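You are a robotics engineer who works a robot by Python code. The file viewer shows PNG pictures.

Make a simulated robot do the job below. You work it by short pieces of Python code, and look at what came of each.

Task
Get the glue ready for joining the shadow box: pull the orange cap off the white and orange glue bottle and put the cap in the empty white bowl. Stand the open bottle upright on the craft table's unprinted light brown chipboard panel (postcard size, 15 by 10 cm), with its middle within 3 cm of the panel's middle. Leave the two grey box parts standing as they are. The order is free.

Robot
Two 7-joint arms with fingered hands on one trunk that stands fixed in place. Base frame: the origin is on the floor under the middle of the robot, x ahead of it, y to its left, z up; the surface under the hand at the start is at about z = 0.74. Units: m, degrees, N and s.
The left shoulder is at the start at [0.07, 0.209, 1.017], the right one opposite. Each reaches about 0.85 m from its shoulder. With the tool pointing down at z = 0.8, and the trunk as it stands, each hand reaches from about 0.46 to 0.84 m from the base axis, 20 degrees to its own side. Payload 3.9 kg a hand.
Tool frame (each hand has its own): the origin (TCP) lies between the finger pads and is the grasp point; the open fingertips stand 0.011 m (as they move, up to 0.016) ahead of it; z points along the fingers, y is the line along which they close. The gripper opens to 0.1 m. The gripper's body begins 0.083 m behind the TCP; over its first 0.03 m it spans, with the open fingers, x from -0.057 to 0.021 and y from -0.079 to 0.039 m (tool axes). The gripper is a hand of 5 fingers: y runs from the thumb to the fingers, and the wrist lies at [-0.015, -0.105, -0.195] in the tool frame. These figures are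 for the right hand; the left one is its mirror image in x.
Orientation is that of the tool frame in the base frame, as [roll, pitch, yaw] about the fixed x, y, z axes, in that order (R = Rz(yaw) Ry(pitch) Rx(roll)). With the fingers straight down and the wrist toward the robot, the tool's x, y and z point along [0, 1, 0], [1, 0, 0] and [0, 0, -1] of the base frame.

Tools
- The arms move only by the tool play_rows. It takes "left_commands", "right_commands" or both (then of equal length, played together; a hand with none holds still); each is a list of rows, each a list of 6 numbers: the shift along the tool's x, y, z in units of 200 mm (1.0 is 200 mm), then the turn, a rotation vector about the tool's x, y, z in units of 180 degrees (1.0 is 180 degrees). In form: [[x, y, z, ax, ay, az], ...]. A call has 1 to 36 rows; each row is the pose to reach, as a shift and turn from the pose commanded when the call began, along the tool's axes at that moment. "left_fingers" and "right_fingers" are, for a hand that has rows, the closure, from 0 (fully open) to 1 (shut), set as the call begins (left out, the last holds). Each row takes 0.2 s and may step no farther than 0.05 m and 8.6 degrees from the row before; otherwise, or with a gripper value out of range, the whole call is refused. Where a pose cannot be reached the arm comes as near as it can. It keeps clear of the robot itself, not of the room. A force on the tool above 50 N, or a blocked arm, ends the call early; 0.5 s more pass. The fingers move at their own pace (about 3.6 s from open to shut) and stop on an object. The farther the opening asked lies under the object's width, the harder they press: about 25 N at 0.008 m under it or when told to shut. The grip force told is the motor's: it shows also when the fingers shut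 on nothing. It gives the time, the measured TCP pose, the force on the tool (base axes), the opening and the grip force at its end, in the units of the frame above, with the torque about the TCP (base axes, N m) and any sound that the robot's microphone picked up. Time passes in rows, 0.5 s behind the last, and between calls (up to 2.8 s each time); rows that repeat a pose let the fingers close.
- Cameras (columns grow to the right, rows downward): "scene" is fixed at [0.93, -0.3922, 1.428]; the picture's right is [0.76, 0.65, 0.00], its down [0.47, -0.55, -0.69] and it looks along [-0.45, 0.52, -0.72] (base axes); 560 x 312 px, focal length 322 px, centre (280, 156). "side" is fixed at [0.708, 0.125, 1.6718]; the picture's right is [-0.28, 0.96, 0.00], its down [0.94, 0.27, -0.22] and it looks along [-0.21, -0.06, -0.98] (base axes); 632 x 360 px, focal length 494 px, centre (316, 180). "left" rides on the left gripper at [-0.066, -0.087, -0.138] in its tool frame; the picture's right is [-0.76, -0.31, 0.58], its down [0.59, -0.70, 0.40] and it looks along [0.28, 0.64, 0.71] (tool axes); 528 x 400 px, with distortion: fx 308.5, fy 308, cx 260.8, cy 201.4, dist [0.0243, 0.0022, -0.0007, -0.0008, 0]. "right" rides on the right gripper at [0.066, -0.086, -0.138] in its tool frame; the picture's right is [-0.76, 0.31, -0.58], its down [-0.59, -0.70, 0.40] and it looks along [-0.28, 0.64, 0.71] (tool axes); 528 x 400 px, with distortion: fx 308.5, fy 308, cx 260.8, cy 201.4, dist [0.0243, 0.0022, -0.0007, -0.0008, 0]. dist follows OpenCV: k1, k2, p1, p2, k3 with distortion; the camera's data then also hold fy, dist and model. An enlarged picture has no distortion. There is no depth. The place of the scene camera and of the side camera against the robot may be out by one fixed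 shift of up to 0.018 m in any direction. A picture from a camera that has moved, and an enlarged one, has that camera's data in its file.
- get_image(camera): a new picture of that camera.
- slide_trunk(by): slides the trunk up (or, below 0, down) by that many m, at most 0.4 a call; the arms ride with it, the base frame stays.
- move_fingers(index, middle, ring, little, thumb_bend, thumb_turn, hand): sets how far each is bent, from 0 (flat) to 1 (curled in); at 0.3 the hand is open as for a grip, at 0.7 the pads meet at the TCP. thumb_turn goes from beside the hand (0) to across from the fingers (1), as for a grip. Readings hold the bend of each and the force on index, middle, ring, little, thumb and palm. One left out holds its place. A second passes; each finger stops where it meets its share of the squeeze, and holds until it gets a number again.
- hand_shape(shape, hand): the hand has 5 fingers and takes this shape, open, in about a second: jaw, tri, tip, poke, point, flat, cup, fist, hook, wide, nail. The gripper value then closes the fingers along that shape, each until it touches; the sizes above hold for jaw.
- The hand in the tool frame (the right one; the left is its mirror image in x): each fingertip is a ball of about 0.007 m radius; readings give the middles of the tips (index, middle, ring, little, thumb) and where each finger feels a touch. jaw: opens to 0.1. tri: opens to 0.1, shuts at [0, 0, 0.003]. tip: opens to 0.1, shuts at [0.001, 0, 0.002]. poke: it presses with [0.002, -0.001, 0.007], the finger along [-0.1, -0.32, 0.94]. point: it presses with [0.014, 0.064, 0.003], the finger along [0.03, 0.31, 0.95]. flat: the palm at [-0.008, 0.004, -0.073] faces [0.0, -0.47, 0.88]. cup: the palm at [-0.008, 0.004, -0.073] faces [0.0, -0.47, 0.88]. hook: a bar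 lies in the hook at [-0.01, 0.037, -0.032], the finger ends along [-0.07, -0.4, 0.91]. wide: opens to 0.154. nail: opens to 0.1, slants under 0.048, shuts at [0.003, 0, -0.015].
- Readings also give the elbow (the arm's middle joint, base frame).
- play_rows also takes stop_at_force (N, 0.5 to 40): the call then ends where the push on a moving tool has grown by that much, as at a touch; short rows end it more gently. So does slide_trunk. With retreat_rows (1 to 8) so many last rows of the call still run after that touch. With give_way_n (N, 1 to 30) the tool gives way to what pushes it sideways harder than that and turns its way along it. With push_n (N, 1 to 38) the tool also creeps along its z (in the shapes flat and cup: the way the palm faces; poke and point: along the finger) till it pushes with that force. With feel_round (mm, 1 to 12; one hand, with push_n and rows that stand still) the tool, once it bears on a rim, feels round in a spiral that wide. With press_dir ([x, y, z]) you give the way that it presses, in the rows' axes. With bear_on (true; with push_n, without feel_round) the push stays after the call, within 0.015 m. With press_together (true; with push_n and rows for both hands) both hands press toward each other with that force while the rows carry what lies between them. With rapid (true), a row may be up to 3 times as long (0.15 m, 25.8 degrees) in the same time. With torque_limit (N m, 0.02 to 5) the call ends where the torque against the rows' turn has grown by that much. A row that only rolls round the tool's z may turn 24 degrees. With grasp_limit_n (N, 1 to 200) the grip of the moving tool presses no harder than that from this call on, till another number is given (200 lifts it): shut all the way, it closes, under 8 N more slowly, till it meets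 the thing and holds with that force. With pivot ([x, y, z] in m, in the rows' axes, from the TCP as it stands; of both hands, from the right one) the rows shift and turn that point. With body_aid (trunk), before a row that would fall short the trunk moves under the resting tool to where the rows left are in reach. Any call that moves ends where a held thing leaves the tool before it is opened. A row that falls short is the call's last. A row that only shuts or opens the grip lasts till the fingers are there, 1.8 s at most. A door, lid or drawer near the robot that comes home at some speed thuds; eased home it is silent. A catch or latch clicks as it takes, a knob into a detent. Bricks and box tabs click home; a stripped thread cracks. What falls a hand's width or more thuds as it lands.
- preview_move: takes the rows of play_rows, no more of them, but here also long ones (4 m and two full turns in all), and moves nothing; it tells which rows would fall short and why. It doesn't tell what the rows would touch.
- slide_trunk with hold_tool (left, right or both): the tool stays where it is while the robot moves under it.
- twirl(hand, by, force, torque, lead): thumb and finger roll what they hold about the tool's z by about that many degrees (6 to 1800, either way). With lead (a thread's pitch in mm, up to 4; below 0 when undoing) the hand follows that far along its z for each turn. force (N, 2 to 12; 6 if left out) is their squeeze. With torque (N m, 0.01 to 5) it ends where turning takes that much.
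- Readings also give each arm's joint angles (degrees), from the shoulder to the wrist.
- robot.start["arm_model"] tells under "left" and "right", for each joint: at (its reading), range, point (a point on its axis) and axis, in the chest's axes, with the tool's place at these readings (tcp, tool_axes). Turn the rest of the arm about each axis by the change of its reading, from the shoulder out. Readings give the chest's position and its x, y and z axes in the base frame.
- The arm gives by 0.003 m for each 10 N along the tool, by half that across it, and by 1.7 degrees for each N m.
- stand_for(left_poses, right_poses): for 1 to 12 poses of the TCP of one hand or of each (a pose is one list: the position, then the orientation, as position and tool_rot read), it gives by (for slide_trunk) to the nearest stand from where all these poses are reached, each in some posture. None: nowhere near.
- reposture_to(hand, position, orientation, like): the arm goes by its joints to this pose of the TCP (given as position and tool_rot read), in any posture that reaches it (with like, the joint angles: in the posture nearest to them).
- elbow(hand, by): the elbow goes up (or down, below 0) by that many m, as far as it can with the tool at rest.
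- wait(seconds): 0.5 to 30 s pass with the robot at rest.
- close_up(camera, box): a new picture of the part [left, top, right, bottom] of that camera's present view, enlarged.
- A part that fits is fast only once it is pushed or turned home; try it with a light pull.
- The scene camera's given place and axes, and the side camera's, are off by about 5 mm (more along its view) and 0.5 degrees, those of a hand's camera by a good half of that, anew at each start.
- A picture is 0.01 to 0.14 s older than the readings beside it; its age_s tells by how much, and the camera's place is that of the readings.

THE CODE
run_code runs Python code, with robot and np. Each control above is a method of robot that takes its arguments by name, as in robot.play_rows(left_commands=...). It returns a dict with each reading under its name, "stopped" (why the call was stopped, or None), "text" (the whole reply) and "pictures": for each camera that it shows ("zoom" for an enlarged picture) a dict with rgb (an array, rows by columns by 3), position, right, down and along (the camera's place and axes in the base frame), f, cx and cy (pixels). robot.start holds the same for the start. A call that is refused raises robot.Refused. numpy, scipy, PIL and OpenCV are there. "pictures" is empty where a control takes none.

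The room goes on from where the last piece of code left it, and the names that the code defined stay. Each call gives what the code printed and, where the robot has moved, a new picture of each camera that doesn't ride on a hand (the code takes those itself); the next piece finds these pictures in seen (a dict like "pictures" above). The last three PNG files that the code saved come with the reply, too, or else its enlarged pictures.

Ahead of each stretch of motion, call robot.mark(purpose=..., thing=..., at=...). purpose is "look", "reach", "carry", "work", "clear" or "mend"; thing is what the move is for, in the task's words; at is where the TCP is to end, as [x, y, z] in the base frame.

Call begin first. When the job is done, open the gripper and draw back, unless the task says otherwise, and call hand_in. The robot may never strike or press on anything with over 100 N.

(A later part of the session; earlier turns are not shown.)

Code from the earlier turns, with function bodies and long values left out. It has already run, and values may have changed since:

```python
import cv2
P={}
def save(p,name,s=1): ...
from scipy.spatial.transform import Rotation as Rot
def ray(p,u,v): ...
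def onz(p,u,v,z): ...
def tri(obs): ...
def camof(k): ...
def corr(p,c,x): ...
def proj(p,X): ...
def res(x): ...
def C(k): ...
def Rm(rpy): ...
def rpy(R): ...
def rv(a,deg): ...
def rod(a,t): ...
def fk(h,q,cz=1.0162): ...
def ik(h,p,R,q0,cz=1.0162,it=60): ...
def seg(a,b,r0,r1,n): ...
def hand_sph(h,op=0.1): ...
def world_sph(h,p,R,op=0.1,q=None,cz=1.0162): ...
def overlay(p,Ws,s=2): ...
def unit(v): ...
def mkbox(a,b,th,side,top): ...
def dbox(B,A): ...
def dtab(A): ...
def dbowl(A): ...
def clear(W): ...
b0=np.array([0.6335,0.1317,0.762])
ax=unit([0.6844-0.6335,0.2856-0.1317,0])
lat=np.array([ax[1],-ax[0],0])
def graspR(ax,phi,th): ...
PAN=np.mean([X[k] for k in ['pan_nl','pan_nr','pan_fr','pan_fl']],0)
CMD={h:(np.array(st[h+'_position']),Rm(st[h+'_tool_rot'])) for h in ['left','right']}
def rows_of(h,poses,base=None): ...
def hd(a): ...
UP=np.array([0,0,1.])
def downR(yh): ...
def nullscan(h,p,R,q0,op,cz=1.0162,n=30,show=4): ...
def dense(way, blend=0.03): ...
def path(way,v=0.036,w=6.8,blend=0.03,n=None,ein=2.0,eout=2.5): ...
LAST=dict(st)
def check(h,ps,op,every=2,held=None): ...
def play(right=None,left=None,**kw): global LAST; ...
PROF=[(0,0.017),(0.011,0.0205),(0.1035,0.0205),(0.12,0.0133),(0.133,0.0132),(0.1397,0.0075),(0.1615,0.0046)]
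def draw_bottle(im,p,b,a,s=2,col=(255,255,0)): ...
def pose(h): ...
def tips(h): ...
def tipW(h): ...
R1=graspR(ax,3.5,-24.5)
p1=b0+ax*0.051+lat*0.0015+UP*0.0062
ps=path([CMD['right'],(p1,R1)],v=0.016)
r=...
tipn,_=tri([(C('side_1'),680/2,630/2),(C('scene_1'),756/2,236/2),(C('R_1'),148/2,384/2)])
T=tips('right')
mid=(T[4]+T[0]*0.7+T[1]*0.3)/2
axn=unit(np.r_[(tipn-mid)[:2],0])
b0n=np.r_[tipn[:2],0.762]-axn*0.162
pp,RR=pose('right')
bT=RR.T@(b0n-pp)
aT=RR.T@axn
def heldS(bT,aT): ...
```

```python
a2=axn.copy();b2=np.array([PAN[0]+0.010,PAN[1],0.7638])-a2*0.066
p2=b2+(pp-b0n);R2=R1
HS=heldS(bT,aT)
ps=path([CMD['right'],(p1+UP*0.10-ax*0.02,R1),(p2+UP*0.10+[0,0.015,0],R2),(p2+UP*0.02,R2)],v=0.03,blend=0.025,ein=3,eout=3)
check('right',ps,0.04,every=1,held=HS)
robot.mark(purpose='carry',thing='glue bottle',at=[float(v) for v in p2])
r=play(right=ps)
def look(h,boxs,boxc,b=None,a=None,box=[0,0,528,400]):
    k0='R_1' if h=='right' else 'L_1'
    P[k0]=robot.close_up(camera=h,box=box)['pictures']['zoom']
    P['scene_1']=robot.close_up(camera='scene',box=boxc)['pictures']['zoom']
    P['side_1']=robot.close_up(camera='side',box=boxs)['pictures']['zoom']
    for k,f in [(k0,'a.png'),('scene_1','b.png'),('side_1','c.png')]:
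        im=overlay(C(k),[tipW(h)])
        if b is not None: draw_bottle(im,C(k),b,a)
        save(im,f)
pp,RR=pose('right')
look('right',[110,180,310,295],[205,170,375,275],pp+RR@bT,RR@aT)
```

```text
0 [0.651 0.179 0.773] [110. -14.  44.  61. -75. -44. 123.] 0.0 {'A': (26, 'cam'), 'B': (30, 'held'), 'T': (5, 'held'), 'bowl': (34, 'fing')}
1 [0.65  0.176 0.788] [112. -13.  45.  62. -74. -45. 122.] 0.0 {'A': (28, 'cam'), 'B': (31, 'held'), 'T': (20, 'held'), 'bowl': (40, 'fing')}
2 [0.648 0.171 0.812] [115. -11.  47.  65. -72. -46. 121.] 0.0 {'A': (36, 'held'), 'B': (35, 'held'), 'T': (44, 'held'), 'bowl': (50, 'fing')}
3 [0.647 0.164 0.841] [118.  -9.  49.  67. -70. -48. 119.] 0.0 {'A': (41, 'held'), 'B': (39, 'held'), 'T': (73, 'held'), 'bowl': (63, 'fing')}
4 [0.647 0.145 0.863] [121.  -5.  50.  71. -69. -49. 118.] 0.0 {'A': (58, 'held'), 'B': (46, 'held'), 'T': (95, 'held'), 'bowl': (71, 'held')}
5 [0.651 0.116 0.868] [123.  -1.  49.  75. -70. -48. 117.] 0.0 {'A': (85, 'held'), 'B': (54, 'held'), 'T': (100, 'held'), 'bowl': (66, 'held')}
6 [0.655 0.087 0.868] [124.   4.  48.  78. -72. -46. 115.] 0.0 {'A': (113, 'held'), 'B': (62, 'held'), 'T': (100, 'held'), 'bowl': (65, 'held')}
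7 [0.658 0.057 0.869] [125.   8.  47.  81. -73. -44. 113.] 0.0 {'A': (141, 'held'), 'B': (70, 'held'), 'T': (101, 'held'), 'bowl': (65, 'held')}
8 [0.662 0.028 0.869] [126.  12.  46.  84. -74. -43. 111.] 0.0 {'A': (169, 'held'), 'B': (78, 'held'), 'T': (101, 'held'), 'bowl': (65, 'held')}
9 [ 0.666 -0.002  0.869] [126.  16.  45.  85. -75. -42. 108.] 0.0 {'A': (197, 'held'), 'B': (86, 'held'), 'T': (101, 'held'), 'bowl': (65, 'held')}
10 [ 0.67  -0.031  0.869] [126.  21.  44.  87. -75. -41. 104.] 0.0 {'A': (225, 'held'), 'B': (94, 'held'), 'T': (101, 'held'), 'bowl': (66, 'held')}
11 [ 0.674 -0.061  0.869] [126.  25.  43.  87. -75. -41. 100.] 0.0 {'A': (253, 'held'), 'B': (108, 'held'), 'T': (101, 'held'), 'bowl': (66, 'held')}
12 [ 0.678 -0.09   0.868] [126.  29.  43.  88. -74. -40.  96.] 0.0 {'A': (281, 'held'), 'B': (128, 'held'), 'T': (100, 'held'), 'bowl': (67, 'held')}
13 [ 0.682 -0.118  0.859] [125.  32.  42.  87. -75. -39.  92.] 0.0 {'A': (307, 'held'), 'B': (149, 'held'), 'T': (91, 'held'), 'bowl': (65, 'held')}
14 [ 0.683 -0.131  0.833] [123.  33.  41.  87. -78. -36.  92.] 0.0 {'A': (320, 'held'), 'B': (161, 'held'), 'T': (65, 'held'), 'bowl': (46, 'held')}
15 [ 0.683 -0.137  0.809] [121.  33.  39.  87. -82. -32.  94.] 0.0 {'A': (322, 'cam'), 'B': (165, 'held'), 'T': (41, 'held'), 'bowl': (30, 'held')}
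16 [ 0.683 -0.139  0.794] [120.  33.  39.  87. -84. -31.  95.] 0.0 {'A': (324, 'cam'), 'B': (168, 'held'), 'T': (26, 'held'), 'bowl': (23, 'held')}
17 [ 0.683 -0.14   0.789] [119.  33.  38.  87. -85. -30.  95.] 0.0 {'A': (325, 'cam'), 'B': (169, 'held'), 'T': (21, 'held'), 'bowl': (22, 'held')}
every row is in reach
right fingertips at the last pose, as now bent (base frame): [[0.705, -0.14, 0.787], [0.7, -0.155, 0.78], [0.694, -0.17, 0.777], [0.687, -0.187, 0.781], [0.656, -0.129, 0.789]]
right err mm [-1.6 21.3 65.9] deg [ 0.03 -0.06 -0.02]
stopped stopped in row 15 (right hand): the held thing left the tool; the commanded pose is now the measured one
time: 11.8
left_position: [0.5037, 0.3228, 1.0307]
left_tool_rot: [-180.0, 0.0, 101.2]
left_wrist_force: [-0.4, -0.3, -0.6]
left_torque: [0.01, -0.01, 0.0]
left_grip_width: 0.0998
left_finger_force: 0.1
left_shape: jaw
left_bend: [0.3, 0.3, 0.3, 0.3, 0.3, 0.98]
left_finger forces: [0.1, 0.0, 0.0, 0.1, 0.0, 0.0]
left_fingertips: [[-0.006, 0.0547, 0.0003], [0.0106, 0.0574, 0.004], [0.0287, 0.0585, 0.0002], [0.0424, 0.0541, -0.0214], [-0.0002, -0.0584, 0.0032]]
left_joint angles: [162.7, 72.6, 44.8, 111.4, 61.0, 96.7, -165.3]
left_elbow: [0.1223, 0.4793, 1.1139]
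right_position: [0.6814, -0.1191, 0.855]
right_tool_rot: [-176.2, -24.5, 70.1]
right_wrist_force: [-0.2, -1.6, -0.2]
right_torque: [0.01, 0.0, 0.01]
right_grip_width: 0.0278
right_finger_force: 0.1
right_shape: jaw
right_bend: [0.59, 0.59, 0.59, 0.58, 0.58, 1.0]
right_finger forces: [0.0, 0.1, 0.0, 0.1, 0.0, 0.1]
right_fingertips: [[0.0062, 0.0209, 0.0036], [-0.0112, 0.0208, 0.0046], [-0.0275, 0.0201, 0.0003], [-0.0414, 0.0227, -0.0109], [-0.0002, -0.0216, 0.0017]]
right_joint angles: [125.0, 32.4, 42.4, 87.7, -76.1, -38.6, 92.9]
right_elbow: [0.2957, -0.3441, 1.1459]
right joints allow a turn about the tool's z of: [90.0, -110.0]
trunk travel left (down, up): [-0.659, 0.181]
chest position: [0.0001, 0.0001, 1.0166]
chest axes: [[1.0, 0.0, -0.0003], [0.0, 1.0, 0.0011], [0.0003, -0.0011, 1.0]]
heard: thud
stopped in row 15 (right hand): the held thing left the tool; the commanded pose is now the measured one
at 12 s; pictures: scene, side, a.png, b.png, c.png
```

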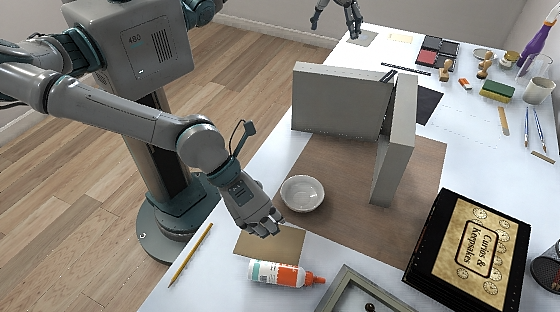

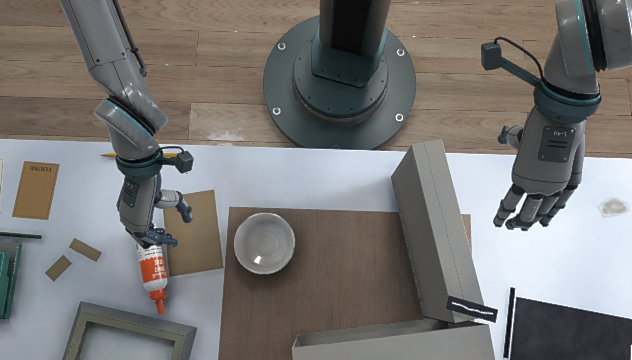

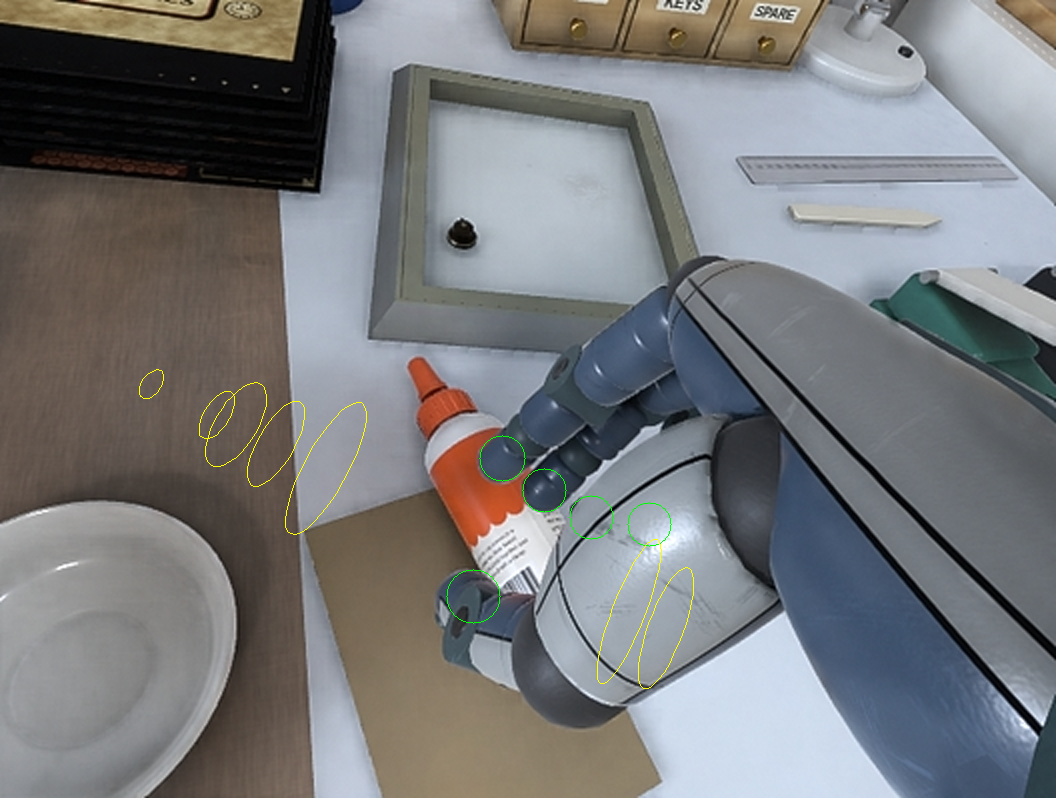

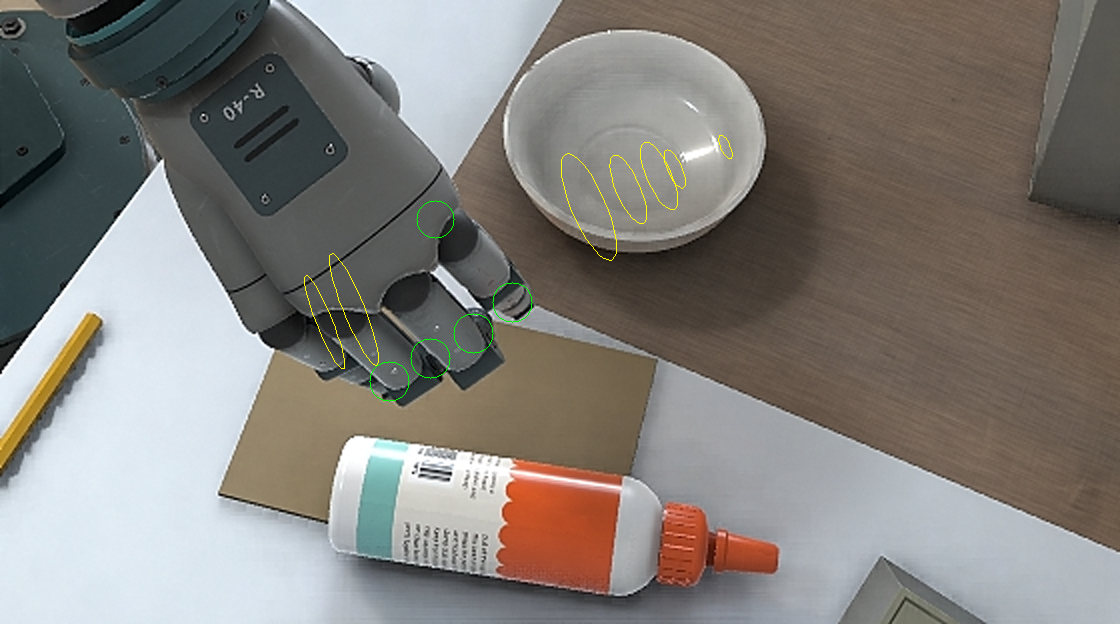

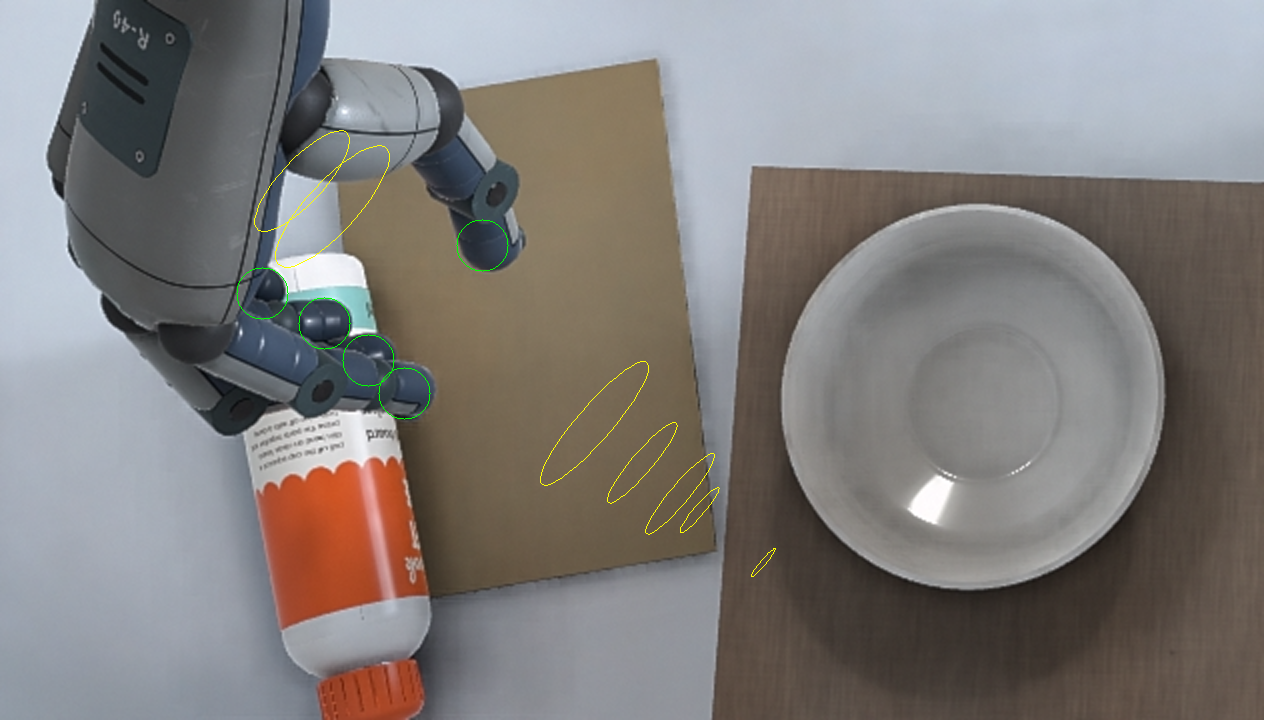

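```python
look('right',[95,205,255,325],[230,235,350,305],box=[120,130,360,350])
for k in ['R_1','scene_1','side_1']: print({a:b for a,b in P[k].items() if a in('f','cx','cy')})
```

```text
{'f': 561.3, 'cx': 301.2, 'cy': 129.7}
{'f': 1435.9, 'cx': 235.4, 'cy': -352.1}
{'f': 1483.6, 'cx': 739.0, 'cy': -75.0}
at 13 s; pictures: a.png, b.png, c.png
```

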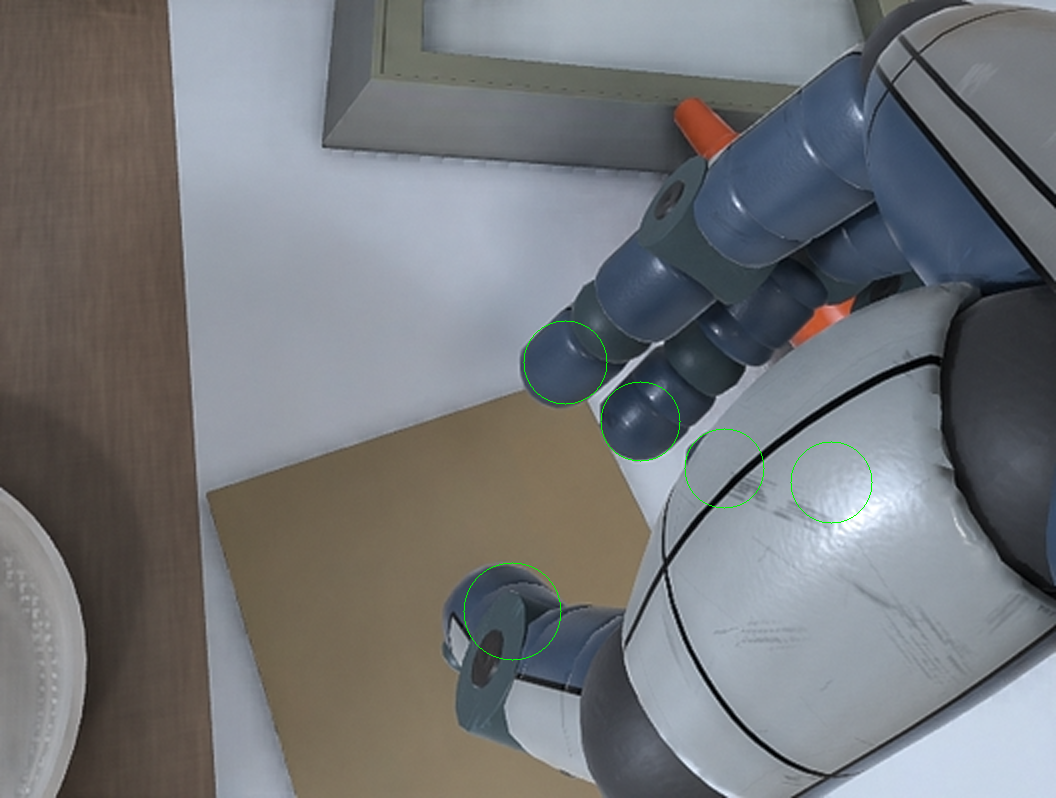

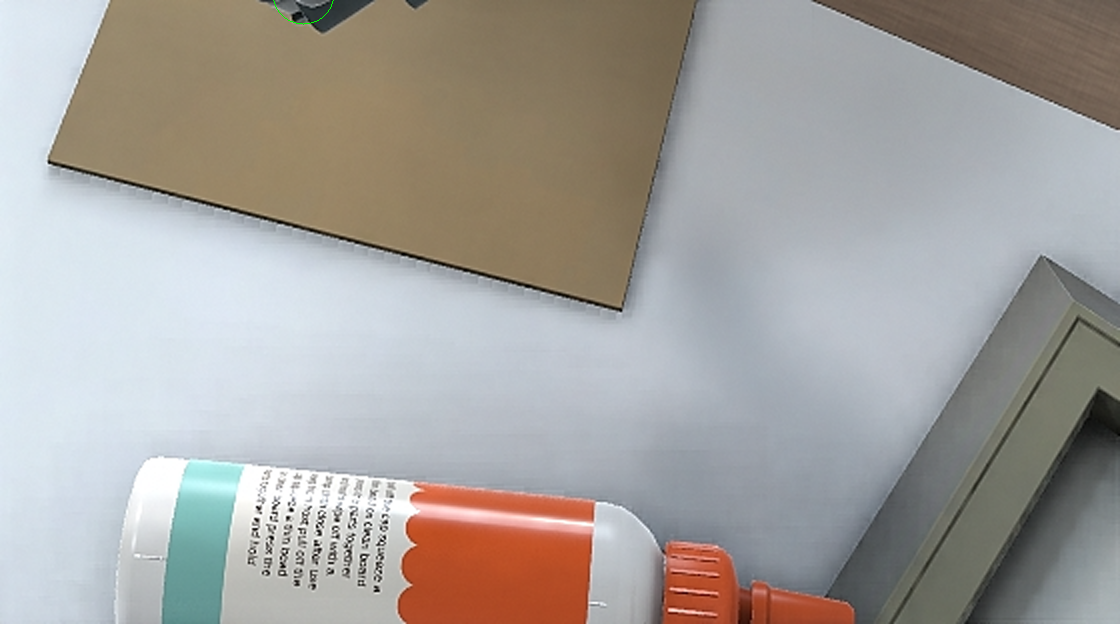

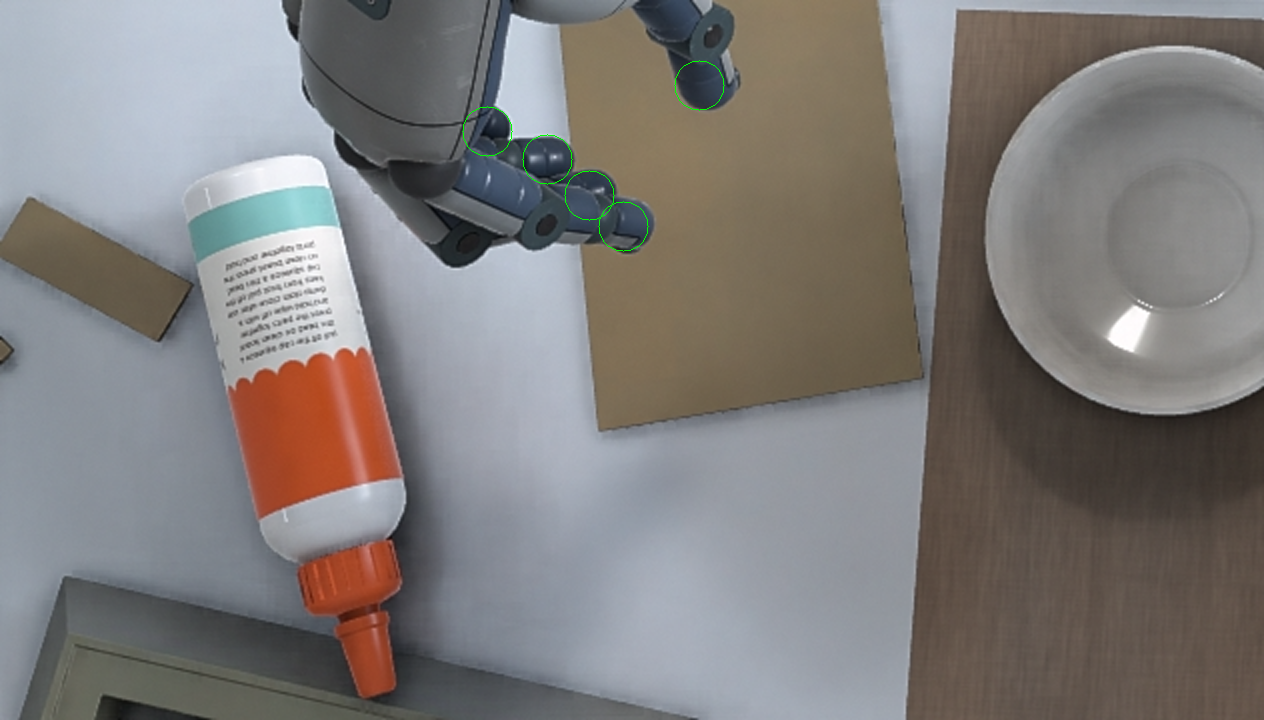

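```python
old=P['side_1']['rgb'].astype(int)
look('right',[95,205,255,325],[230,245,350,312],box=[120,130,360,350])
print(abs(cv2.blur(P['side_1']['rgb'],(5,5)).astype(int)-cv2.blur(old.astype(np.uint8),(5,5))).max())
now=robot.get_image(camera='side')['pictures']['side']
save(((now['rgb'].astype(int)+P['side']['rgb'])//2).astype(np.uint8),'a.png',2)
for n,(u,v) in dict(l1=(188,220),r1=(330,187),l2=(259,518),r2=(402,479),tip=(378,693),sc1=(193,286),sc2=(158,341),sc3=(31,197),fr1=(65,577),fr2=(700,718)).items():
    print(n,onz(C('side_1'),u/2,v/2,0.7617 if n[0] in 'lrt' else 0.742))
print(tri([(C('side_1'),378/2,693/2),(C('R_1'),686/2,108/2)]))
```

```text
2
l1 [ 0.7384 -0.2737  0.7617]
r1 [ 0.7167 -0.236   0.7617]
l2 [ 0.8147 -0.2203  0.7617]
r2 [ 0.7919 -0.1836  0.7617]
tip [ 0.8515 -0.1682  0.7617]
sc1 [ 0.7575 -0.2732  0.742 ]
sc2 [ 0.7762 -0.2772  0.742 ]
sc3 [ 0.7462 -0.3317  0.742 ]
fr1 [ 0.8498 -0.2775  0.742 ]
fr2 [ 0.8339 -0.0796  0.742 ]
(array([ 0.8513, -0.1687,  0.7633]), [0.0009, 0.0009])
at 13 s; pictures: b.png, c.png, a.png
```

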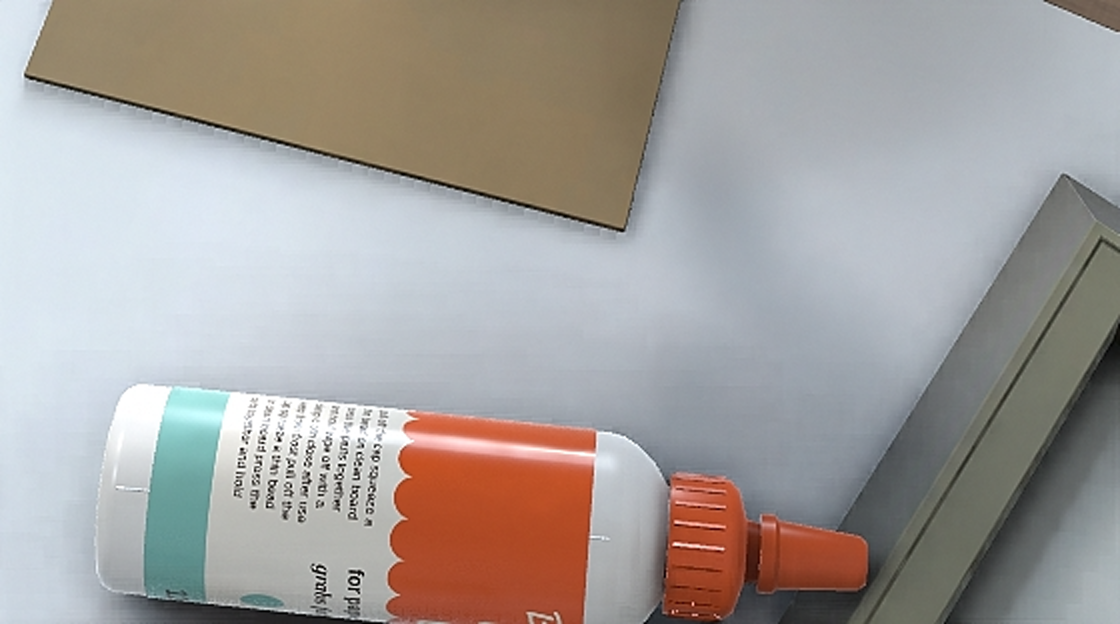

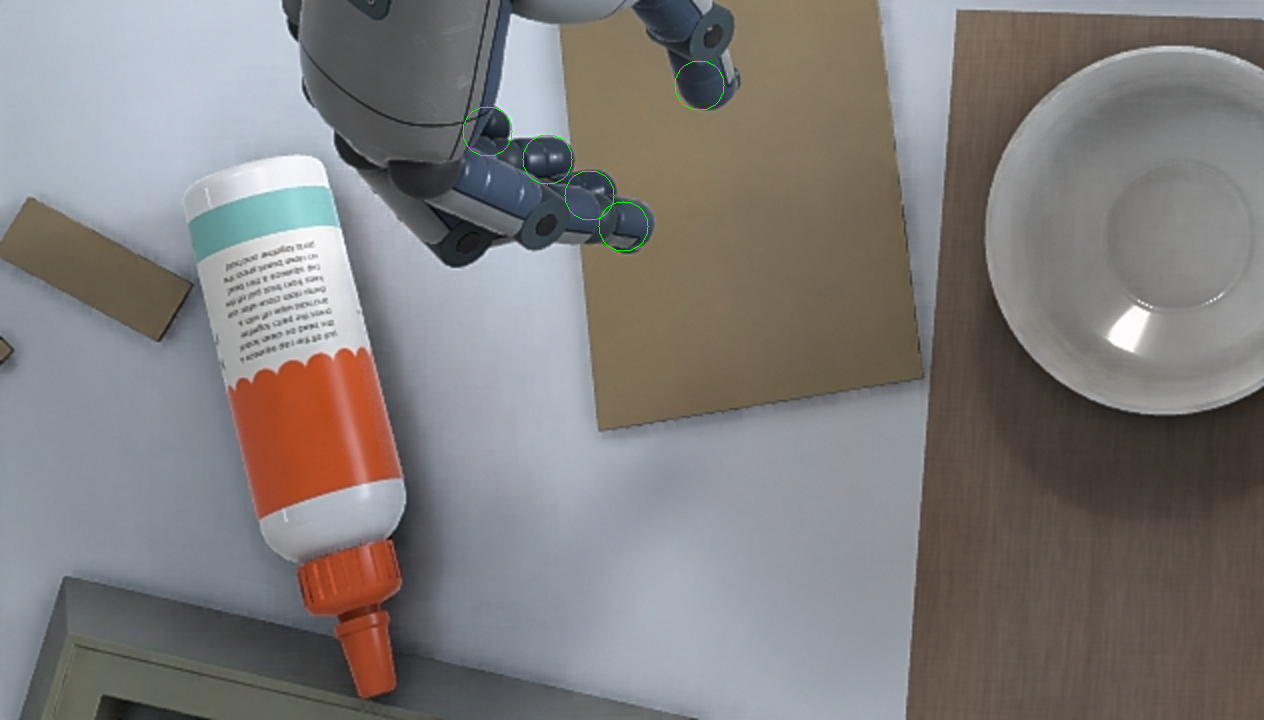

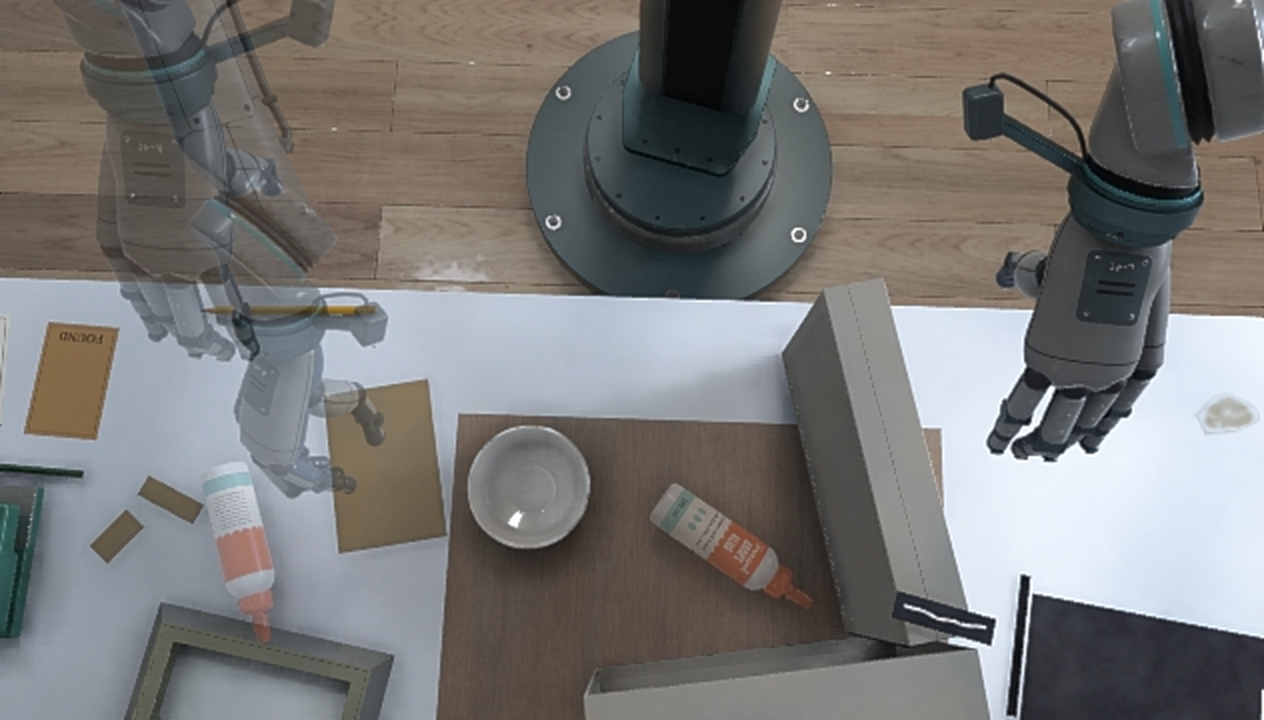

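```python
aA=hd(35.0);bA=np.array([0.8514,-0.1684,0.7617])-aA*0.162
for s_,phi,th,dy in [(0.075,-4,10,4),(0.075,-4,3,4),(0.072,-5,0,8),(0.045,-4,-8,4)]:
    R=graspR(hd(35+dy),phi,th);p=bA+aA*s_-UP*0.002
    print(s_,phi,th,dy,robot.preview_move(right_commands=rows_of('right',[(p+UP*0.06,R),(p,R)]))['text'].split('\n')[0],ik('right',p,R,LAST['right_joint angles']))
RA=graspR(hd(38),-4,-8);pA=bA+aA*0.045-UP*0.0018
aB=hd(57);bB=np.array([0.672,-0.298,0.7617]);QA=rv(UP,22)
RA2=QA@RA;pA2=bB+QA@(pA-bA)
RB=graspR(hd(60),-4,10);pB=bB+aB*0.075-UP*0.003
for psi in [85,95,105]:
    Q=rv(UP,psi-57)@rv(np.cross(aB,UP),90);R4=Q@RB;p4=PAN+Q@(pB-bB)
    Rh=Rot.from_rotvec(Rot.from_matrix(Q).as_rotvec()/2).as_matrix()@RB
    way=[(pA+UP*0.06,RA),(pA,RA),(pA2,RA2),(pB,RB),(pB+UP*0.03,RB),((pB+p4)/2+UP*0.04,Rh),(p4+UP*0.02,R4),(p4,R4)]
    print(psi,robot.preview_move(right_commands=rows_of('right',way))['text'])
    q=LAST['right_joint angles']
    for i,(p,R) in enumerate(way):
        if i:
            for p_,R_ in path([way[i-1],way[i]]): q,e=ik('right',p_,R_,q)
        q,e=ik('right',p,R,q);print(p,q.round(),round(e,4),clear(world_sph('right',p,R,0.05,q))['T'])
```

```text
0.075 -4 10 4 right hand would fall short: row 1, 2 (row 1: the arm is stretched; short by 0.021 m and 7.0 degrees; no clear posture reaches the last pose from here; it does with the tool turned by [19.0, -23.0, 2.0] degrees about the base axes; with body_aid the robot looks for a place from which the rows are in reach) (array([ 86.846 ,  -5.1426,  37.3628,   7.9309, -55.7061, -83.6987,  93.2309]), np.float64(0.03181495443985113))
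0.075 -4 3 4 right hand would fall short: row 1, 2 (row 1: the arm is stretched; short by 0.006 m and 2.0 degrees; no clear posture reaches the last pose from here; it does with the tool turned by [19.0, -23.0, 2.0] degrees about the base axes; with body_aid the robot looks for a place from which the rows are in reach) (array([ 87.178 ,  -4.0553,  38.0337,   8.589 , -57.0671, -77.3416,  93.7556]), np.float64(0.013198024840637115))
0.072 -5 0 8 every row is in reach (array([ 94.9559,   2.2463,  36.193 ,  26.7267, -62.4994, -68.684 ,  98.2681]), np.float64(3.69304144738433e-05))
0.045 -4 -8 4 every row is in reach (array([107.2984,  11.8008,  31.1174,  53.675 , -70.6489, -58.9169, 116.1173]), np.float64(8.401659546803628e-06))
85 every row is in reach
right fingertips at the last pose, as now bent (base frame): [[0.696, -0.12, 0.824], [0.697, -0.123, 0.808], [0.696, -0.129, 0.792], [0.697, -0.144, 0.78], [0.653, -0.117, 0.817]]
[ 0.7556 -0.2355  0.8199] [114.  13.  32.  55. -66. -64. 114.] 0.0001 (60, 'thumb')
[ 0.7556 -0.2355  0.7599] [107.  11.  30.  53. -69. -59. 117.] 0.0001 (0, 'thumb')
[ 0.6965 -0.2603  0.7599] [122.  26.  24.  83. -93. -38. 109.] 0.0 (0, 'thumb')
[ 0.7128 -0.2351  0.7587] [114.  12.  28.  66. -73. -58.  98.] 0.0 (-1, 'thumb')
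[ 0.7128 -0.2351  0.7887] [117.  13.  29.  67. -71. -61.  96.] 0.0 (29, 'thumb')
[ 0.6936 -0.1788  0.8284] [123.  41.  36.  89. -85. -19.  90.] 0.0 (59, 'fing')
[ 0.6744 -0.1224  0.838 ] [ 44.  50. 128.  84. -31. -22.   5.] 0.0 (51, 'fing')
[ 0.6744 -0.1224  0.818 ] [ 41.  48. 130.  82. -30. -23.   1.] 0.0 (31, 'fing')
95 every row is in reach
right fingertips at the last pose, as now bent (base frame): [[0.695, -0.117, 0.825], [0.696, -0.12, 0.808], [0.696, -0.125, 0.792], [0.7, -0.14, 0.78], [0.652, -0.12, 0.817]]
[ 0.7556 -0.2355  0.8199] [114.  13.  32.  55. -66. -64. 114.] 0.0001 (60, 'thumb')
[ 0.7556 -0.2355  0.7599] [107.  11.  30.  53. -69. -59. 117.] 0.0001 (0, 'thumb')
[ 0.6965 -0.2603  0.7599] [122.  26.  24.  83. -93. -38. 109.] 0.0 (0, 'thumb')
[ 0.7128 -0.2351  0.7587] [114.  12.  28.  66. -73. -58.  98.] 0.0 (-1, 'thumb')
[ 0.7128 -0.2351  0.7887] [117.  13.  29.  67. -71. -61.  96.] 0.0 (29, 'thumb')
[ 0.6934 -0.1788  0.8284] [117.  45.  46.  84. -68. -26.  67.] 0.0 (58, 'fing')
[ 0.6739 -0.1224  0.838 ] [ 57.  49. 114.  73.  -7. -38.  -5.] 0.0 (51, 'fing')
[ 0.6739 -0.1224  0.818 ] [ 54.  47. 115.  70.  -6. -39.  -8.] 0.0 (31, 'fing')
105 every row is in reach
right fingertips at the last pose, as now bent (base frame): [[0.693, -0.113, 0.825], [0.695, -0.116, 0.808], [0.696, -0.122, 0.792], [0.702, -0.135, 0.78], [0.651, -0.124, 0.817]]
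[ 0.7556 -0.2355  0.8199] [114.  13.  32.  55. -66. -64. 114.] 0.0001 (60, 'thumb')
[ 0.7556 -0.2355  0.7599] [107.  11.  30.  53. -69. -59. 117.] 0.0001 (0, 'thumb')
[ 0.6965 -0.2603  0.7599] [122.  26.  24.  83. -93. -38. 109.] 0.0 (0, 'thumb')
[ 0.7128 -0.2351  0.7587] [114.  12.  28.  66. -73. -58.  98.] 0.0 (-1, 'thumb')
[ 0.7128 -0.2351  0.7887] [117.  13.  29.  67. -71. -61.  96.] 0.0 (29, 'thumb')
[ 0.6931 -0.1788  0.8284] [111.  47.  54.  80. -56. -33.  52.] 0.0 (57, 'fing')
[ 0.6734 -0.1225  0.838 ] [ 65.  43. 105.  58.   4. -57.  -3.] 0.0 (51, 'fing')
[ 0.6734 -0.1225  0.818 ] [ 63.  41. 105.  55.   4. -59.  -5.] 0.0 (31, 'fing')
at 13 s; pictures: scene, side
```

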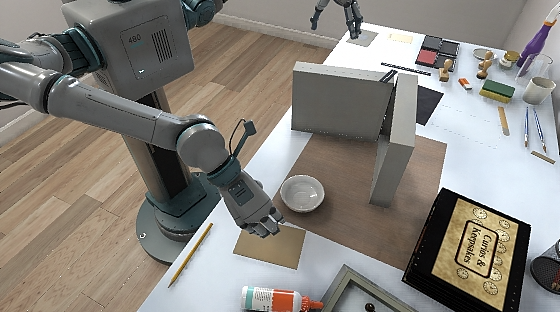

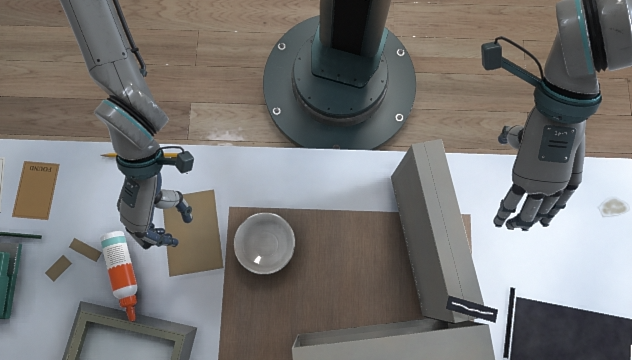

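```python
ps=path([CMD['right'],(pA+UP*0.075,RA),(pA,RA)],v=0.022,w=5.5,blend=0.018,eout=3.5)
check('right',ps,0.069,every=2)
robot.mark(purpose='mend',thing='glue bottle',at=[float(v) for v in pA])
def play(right=None,left=None,**kw):
    global LAST
    a={}
    if right: a['right_commands']=rows_of('right',right)
    if left: a['left_commands']=rows_of('left',left)
    r=robot.play_rows(**a,**kw);LAST=dict(r)
    for h,ps in [('right',right),('left',left)]:
        if ps:
            CMD[h]=(np.array(ps[-1][0]),ps[-1][1]) if not r['stopped'] else (np.array(r[h+'_position']),Rm(r[h+'_tool_rot']))
            print(h,'err mm',(1000*(np.array(r[h+'_position'])-ps[-1][0])).round(1),'deg',np.degrees(Rot.from_matrix(Rm(r[h+'_tool_rot'])@ps[-1][1].T).as_rotvec()).round(2))
    print('stopped',r['stopped']);print('\n'.join(l for l in r['text'].split('\n') if not(l.startswith(HIDE))))
    return r
HIDE=('left','chest axes','trunk')
r=play(right=ps,right_fingers=0.30)
print(tips('right'))
look('right',[70,200,230,320],[220,235,350,312],bA,aA)
```

```text
0 [ 0.684 -0.123  0.854] [125.  32.  42.  87. -76. -39.  94.] 0.0 {'A': (314, 'cam'), 'B': (249, 'fing'), 'T': (88, 'fing'), 'bowl': (91, 'thumb')}
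2 [ 0.702 -0.152  0.849] [125.  27.  39.  82. -76. -45. 102.] 0.0 {'A': (324, 'fore'), 'B': (255, 'cam'), 'T': (86, 'fing'), 'bowl': (104, 'thumb')}
4 [ 0.723 -0.184  0.844] [123.  22.  36.  75. -72. -52. 108.] 0.0 {'A': (323, 'fore'), 'B': (242, 'cam'), 'T': (84, 'fing'), 'bowl': (126, 'thumb')}
6 [ 0.744 -0.217  0.838] [119.  16.  34.  64. -68. -60. 112.] 0.0 {'A': (324, 'fore'), 'B': (230, 'cam'), 'T': (80, 'thumb'), 'bowl': (154, 'thumb')}
8 [ 0.755 -0.235  0.808] [112.  12.  32.  55. -66. -63. 115.] 0.0 {'A': (325, 'fore'), 'B': (226, 'cam'), 'T': (49, 'thumb'), 'bowl': (165, 'thumb')}
10 [ 0.756 -0.236  0.772] [109.  11.  31.  54. -69. -60. 116.] 0.0 {'A': (325, 'fore'), 'B': (226, 'cam'), 'T': (13, 'thumb'), 'bowl': (152, 'fore')}
12 [ 0.756 -0.236  0.76 ] [107.  11.  30.  53. -69. -59. 117.] 0.0 {'A': (325, 'fore'), 'B': (226, 'cam'), 'T': (1, 'thumb'), 'bowl': (143, 'fore')}
every row is in reach
right fingertips at the last pose, as now bent (base frame): [[0.773, -0.248, 0.758], [0.761, -0.259, 0.756], [0.747, -0.269, 0.757], [0.736, -0.28, 0.767], [0.742, -0.218, 0.757]]
right err mm [-0.9 -0.3 -0.4] deg [-0.08  0.17 -0.26]
stopped None
time: 15.8
right_position: [0.7547, -0.2358, 0.7595]
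right_tool_rot: [176.0, -7.8, 38.3]
right_wrist_force: [0.1, -1.8, -0.8]
right_torque: [-0.01, -0.01, -0.02]
right_grip_width: 0.0664
right_finger_force: 0.0
right_shape: jaw
right_bend: [0.43, 0.42, 0.42, 0.42, 0.42, 0.99]
right_finger forces: [0.0, 0.0, 0.0, 0.0, 0.0, 0.0]
right_fingertips: [[0.0062, 0.0412, 0.002], [-0.011, 0.0416, 0.0043], [-0.0281, 0.0433, 0.0006], [-0.0418, 0.0437, -0.0154], [0.0002, -0.0433, 0.0036]]
right_joint angles: [107.2, 10.9, 30.1, 53.0, -69.1, -59.5, 116.7]
right_elbow: [0.3502, -0.2498, 1.0774]
right joints allow a turn about the tool's z of: [20.0, -50.0]
chest position: [0.001, 0.0002, 1.0174]
[[ 0.785  -0.2644  0.7612]
 [ 0.7722 -0.2752  0.7566]
 [ 0.7594 -0.2872  0.7581]
 [ 0.7466 -0.2964  0.7721]
 [ 0.7289 -0.2014  0.753 ]]
at 16 s; pictures: scene, side, a.png, b.png, c.png
```

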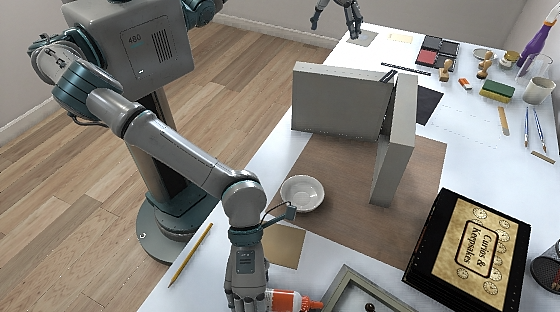

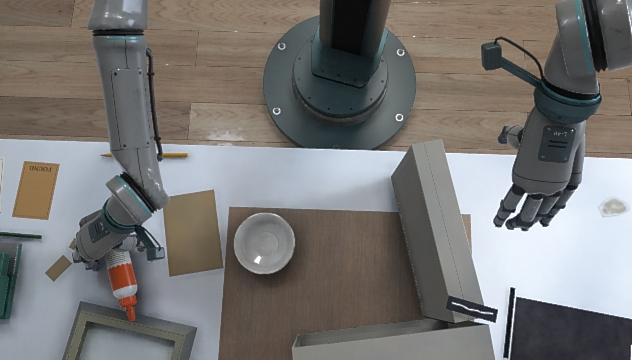

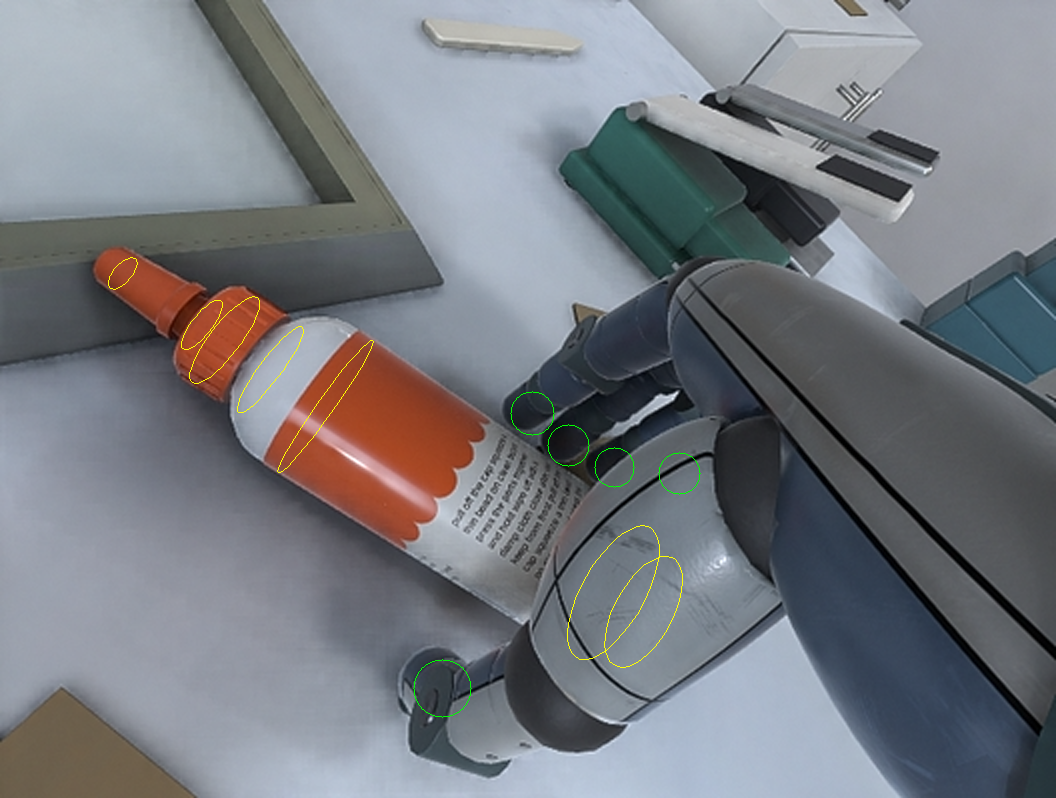

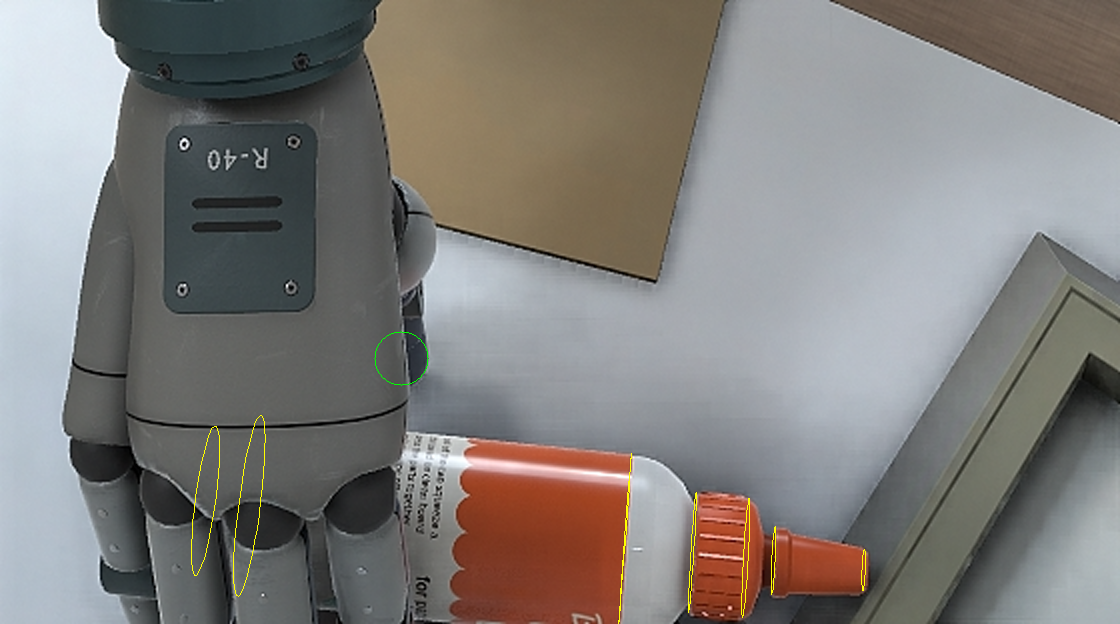

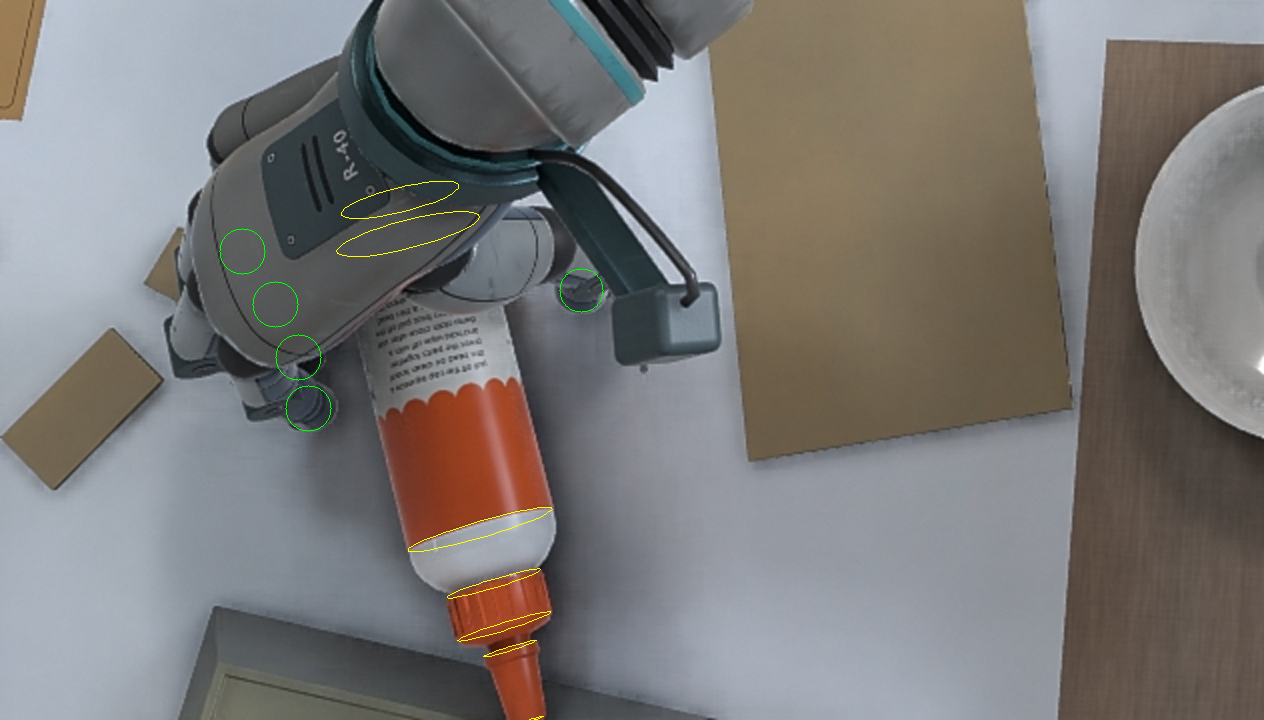

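```python
r=play(right=[(pA,RA)],right_fingers=1.0)
print(tips('right'))
look('right',[70,200,230,330],[220,235,350,312],bA,aA)
```

```text
right err mm [-0.8  0.  -0.2] deg [-0.08  0.17 -0.26]
stopped None
time: 18.3
right_position: [0.7548, -0.2355, 0.7597]
right_tool_rot: [176.0, -7.8, 38.3]
right_wrist_force: [0.3, 0.2, -0.1]
right_mean force: [0.07, -0.12, 0.14]
right_torque: [-0.01, -0.05, 0.01]
right_grip_width: 0.0236
right_finger_force: 25.2
right_shape: jaw
right_bend: [0.61, 0.64, 0.65, 0.67, 0.55, 0.99]
right_finger forces: [17.6, 5.5, 3.6, 0.1, 26.9, 0.0]
right_fingertips: [[0.0037, 0.0167, 0.0037], [-0.0111, 0.0151, 0.0027], [-0.0283, 0.0125, 0.0006], [-0.0431, 0.0117, -0.0112], [0.0017, -0.032, 0.0035]]
right_touch: [[0.0052, 0.0127, 0.0014], [-0.0103, 0.0107, 0.002], [-0.0272, 0.009, 0.0], -, [0.0016, -0.0275, 0.0031]]
right_joint angles: [107.3, 10.9, 30.1, 53.0, -69.1, -59.5, 116.7]
right_elbow: [0.3504, -0.2484, 1.0772]
right joints allow a turn about the tool's z of: [20.0, -50.0]
chest position: [0.001, 0.0003, 1.0174]
[[ 0.7684 -0.2463  0.7577]
 [ 0.7558 -0.2541  0.7566]
 [ 0.7405 -0.2627  0.7561]
 [ 0.7268 -0.2715  0.7657]
 [ 0.7371 -0.2091  0.7543]]
at 18 s; pictures: scene, side, a.png, b.png, c.png
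```

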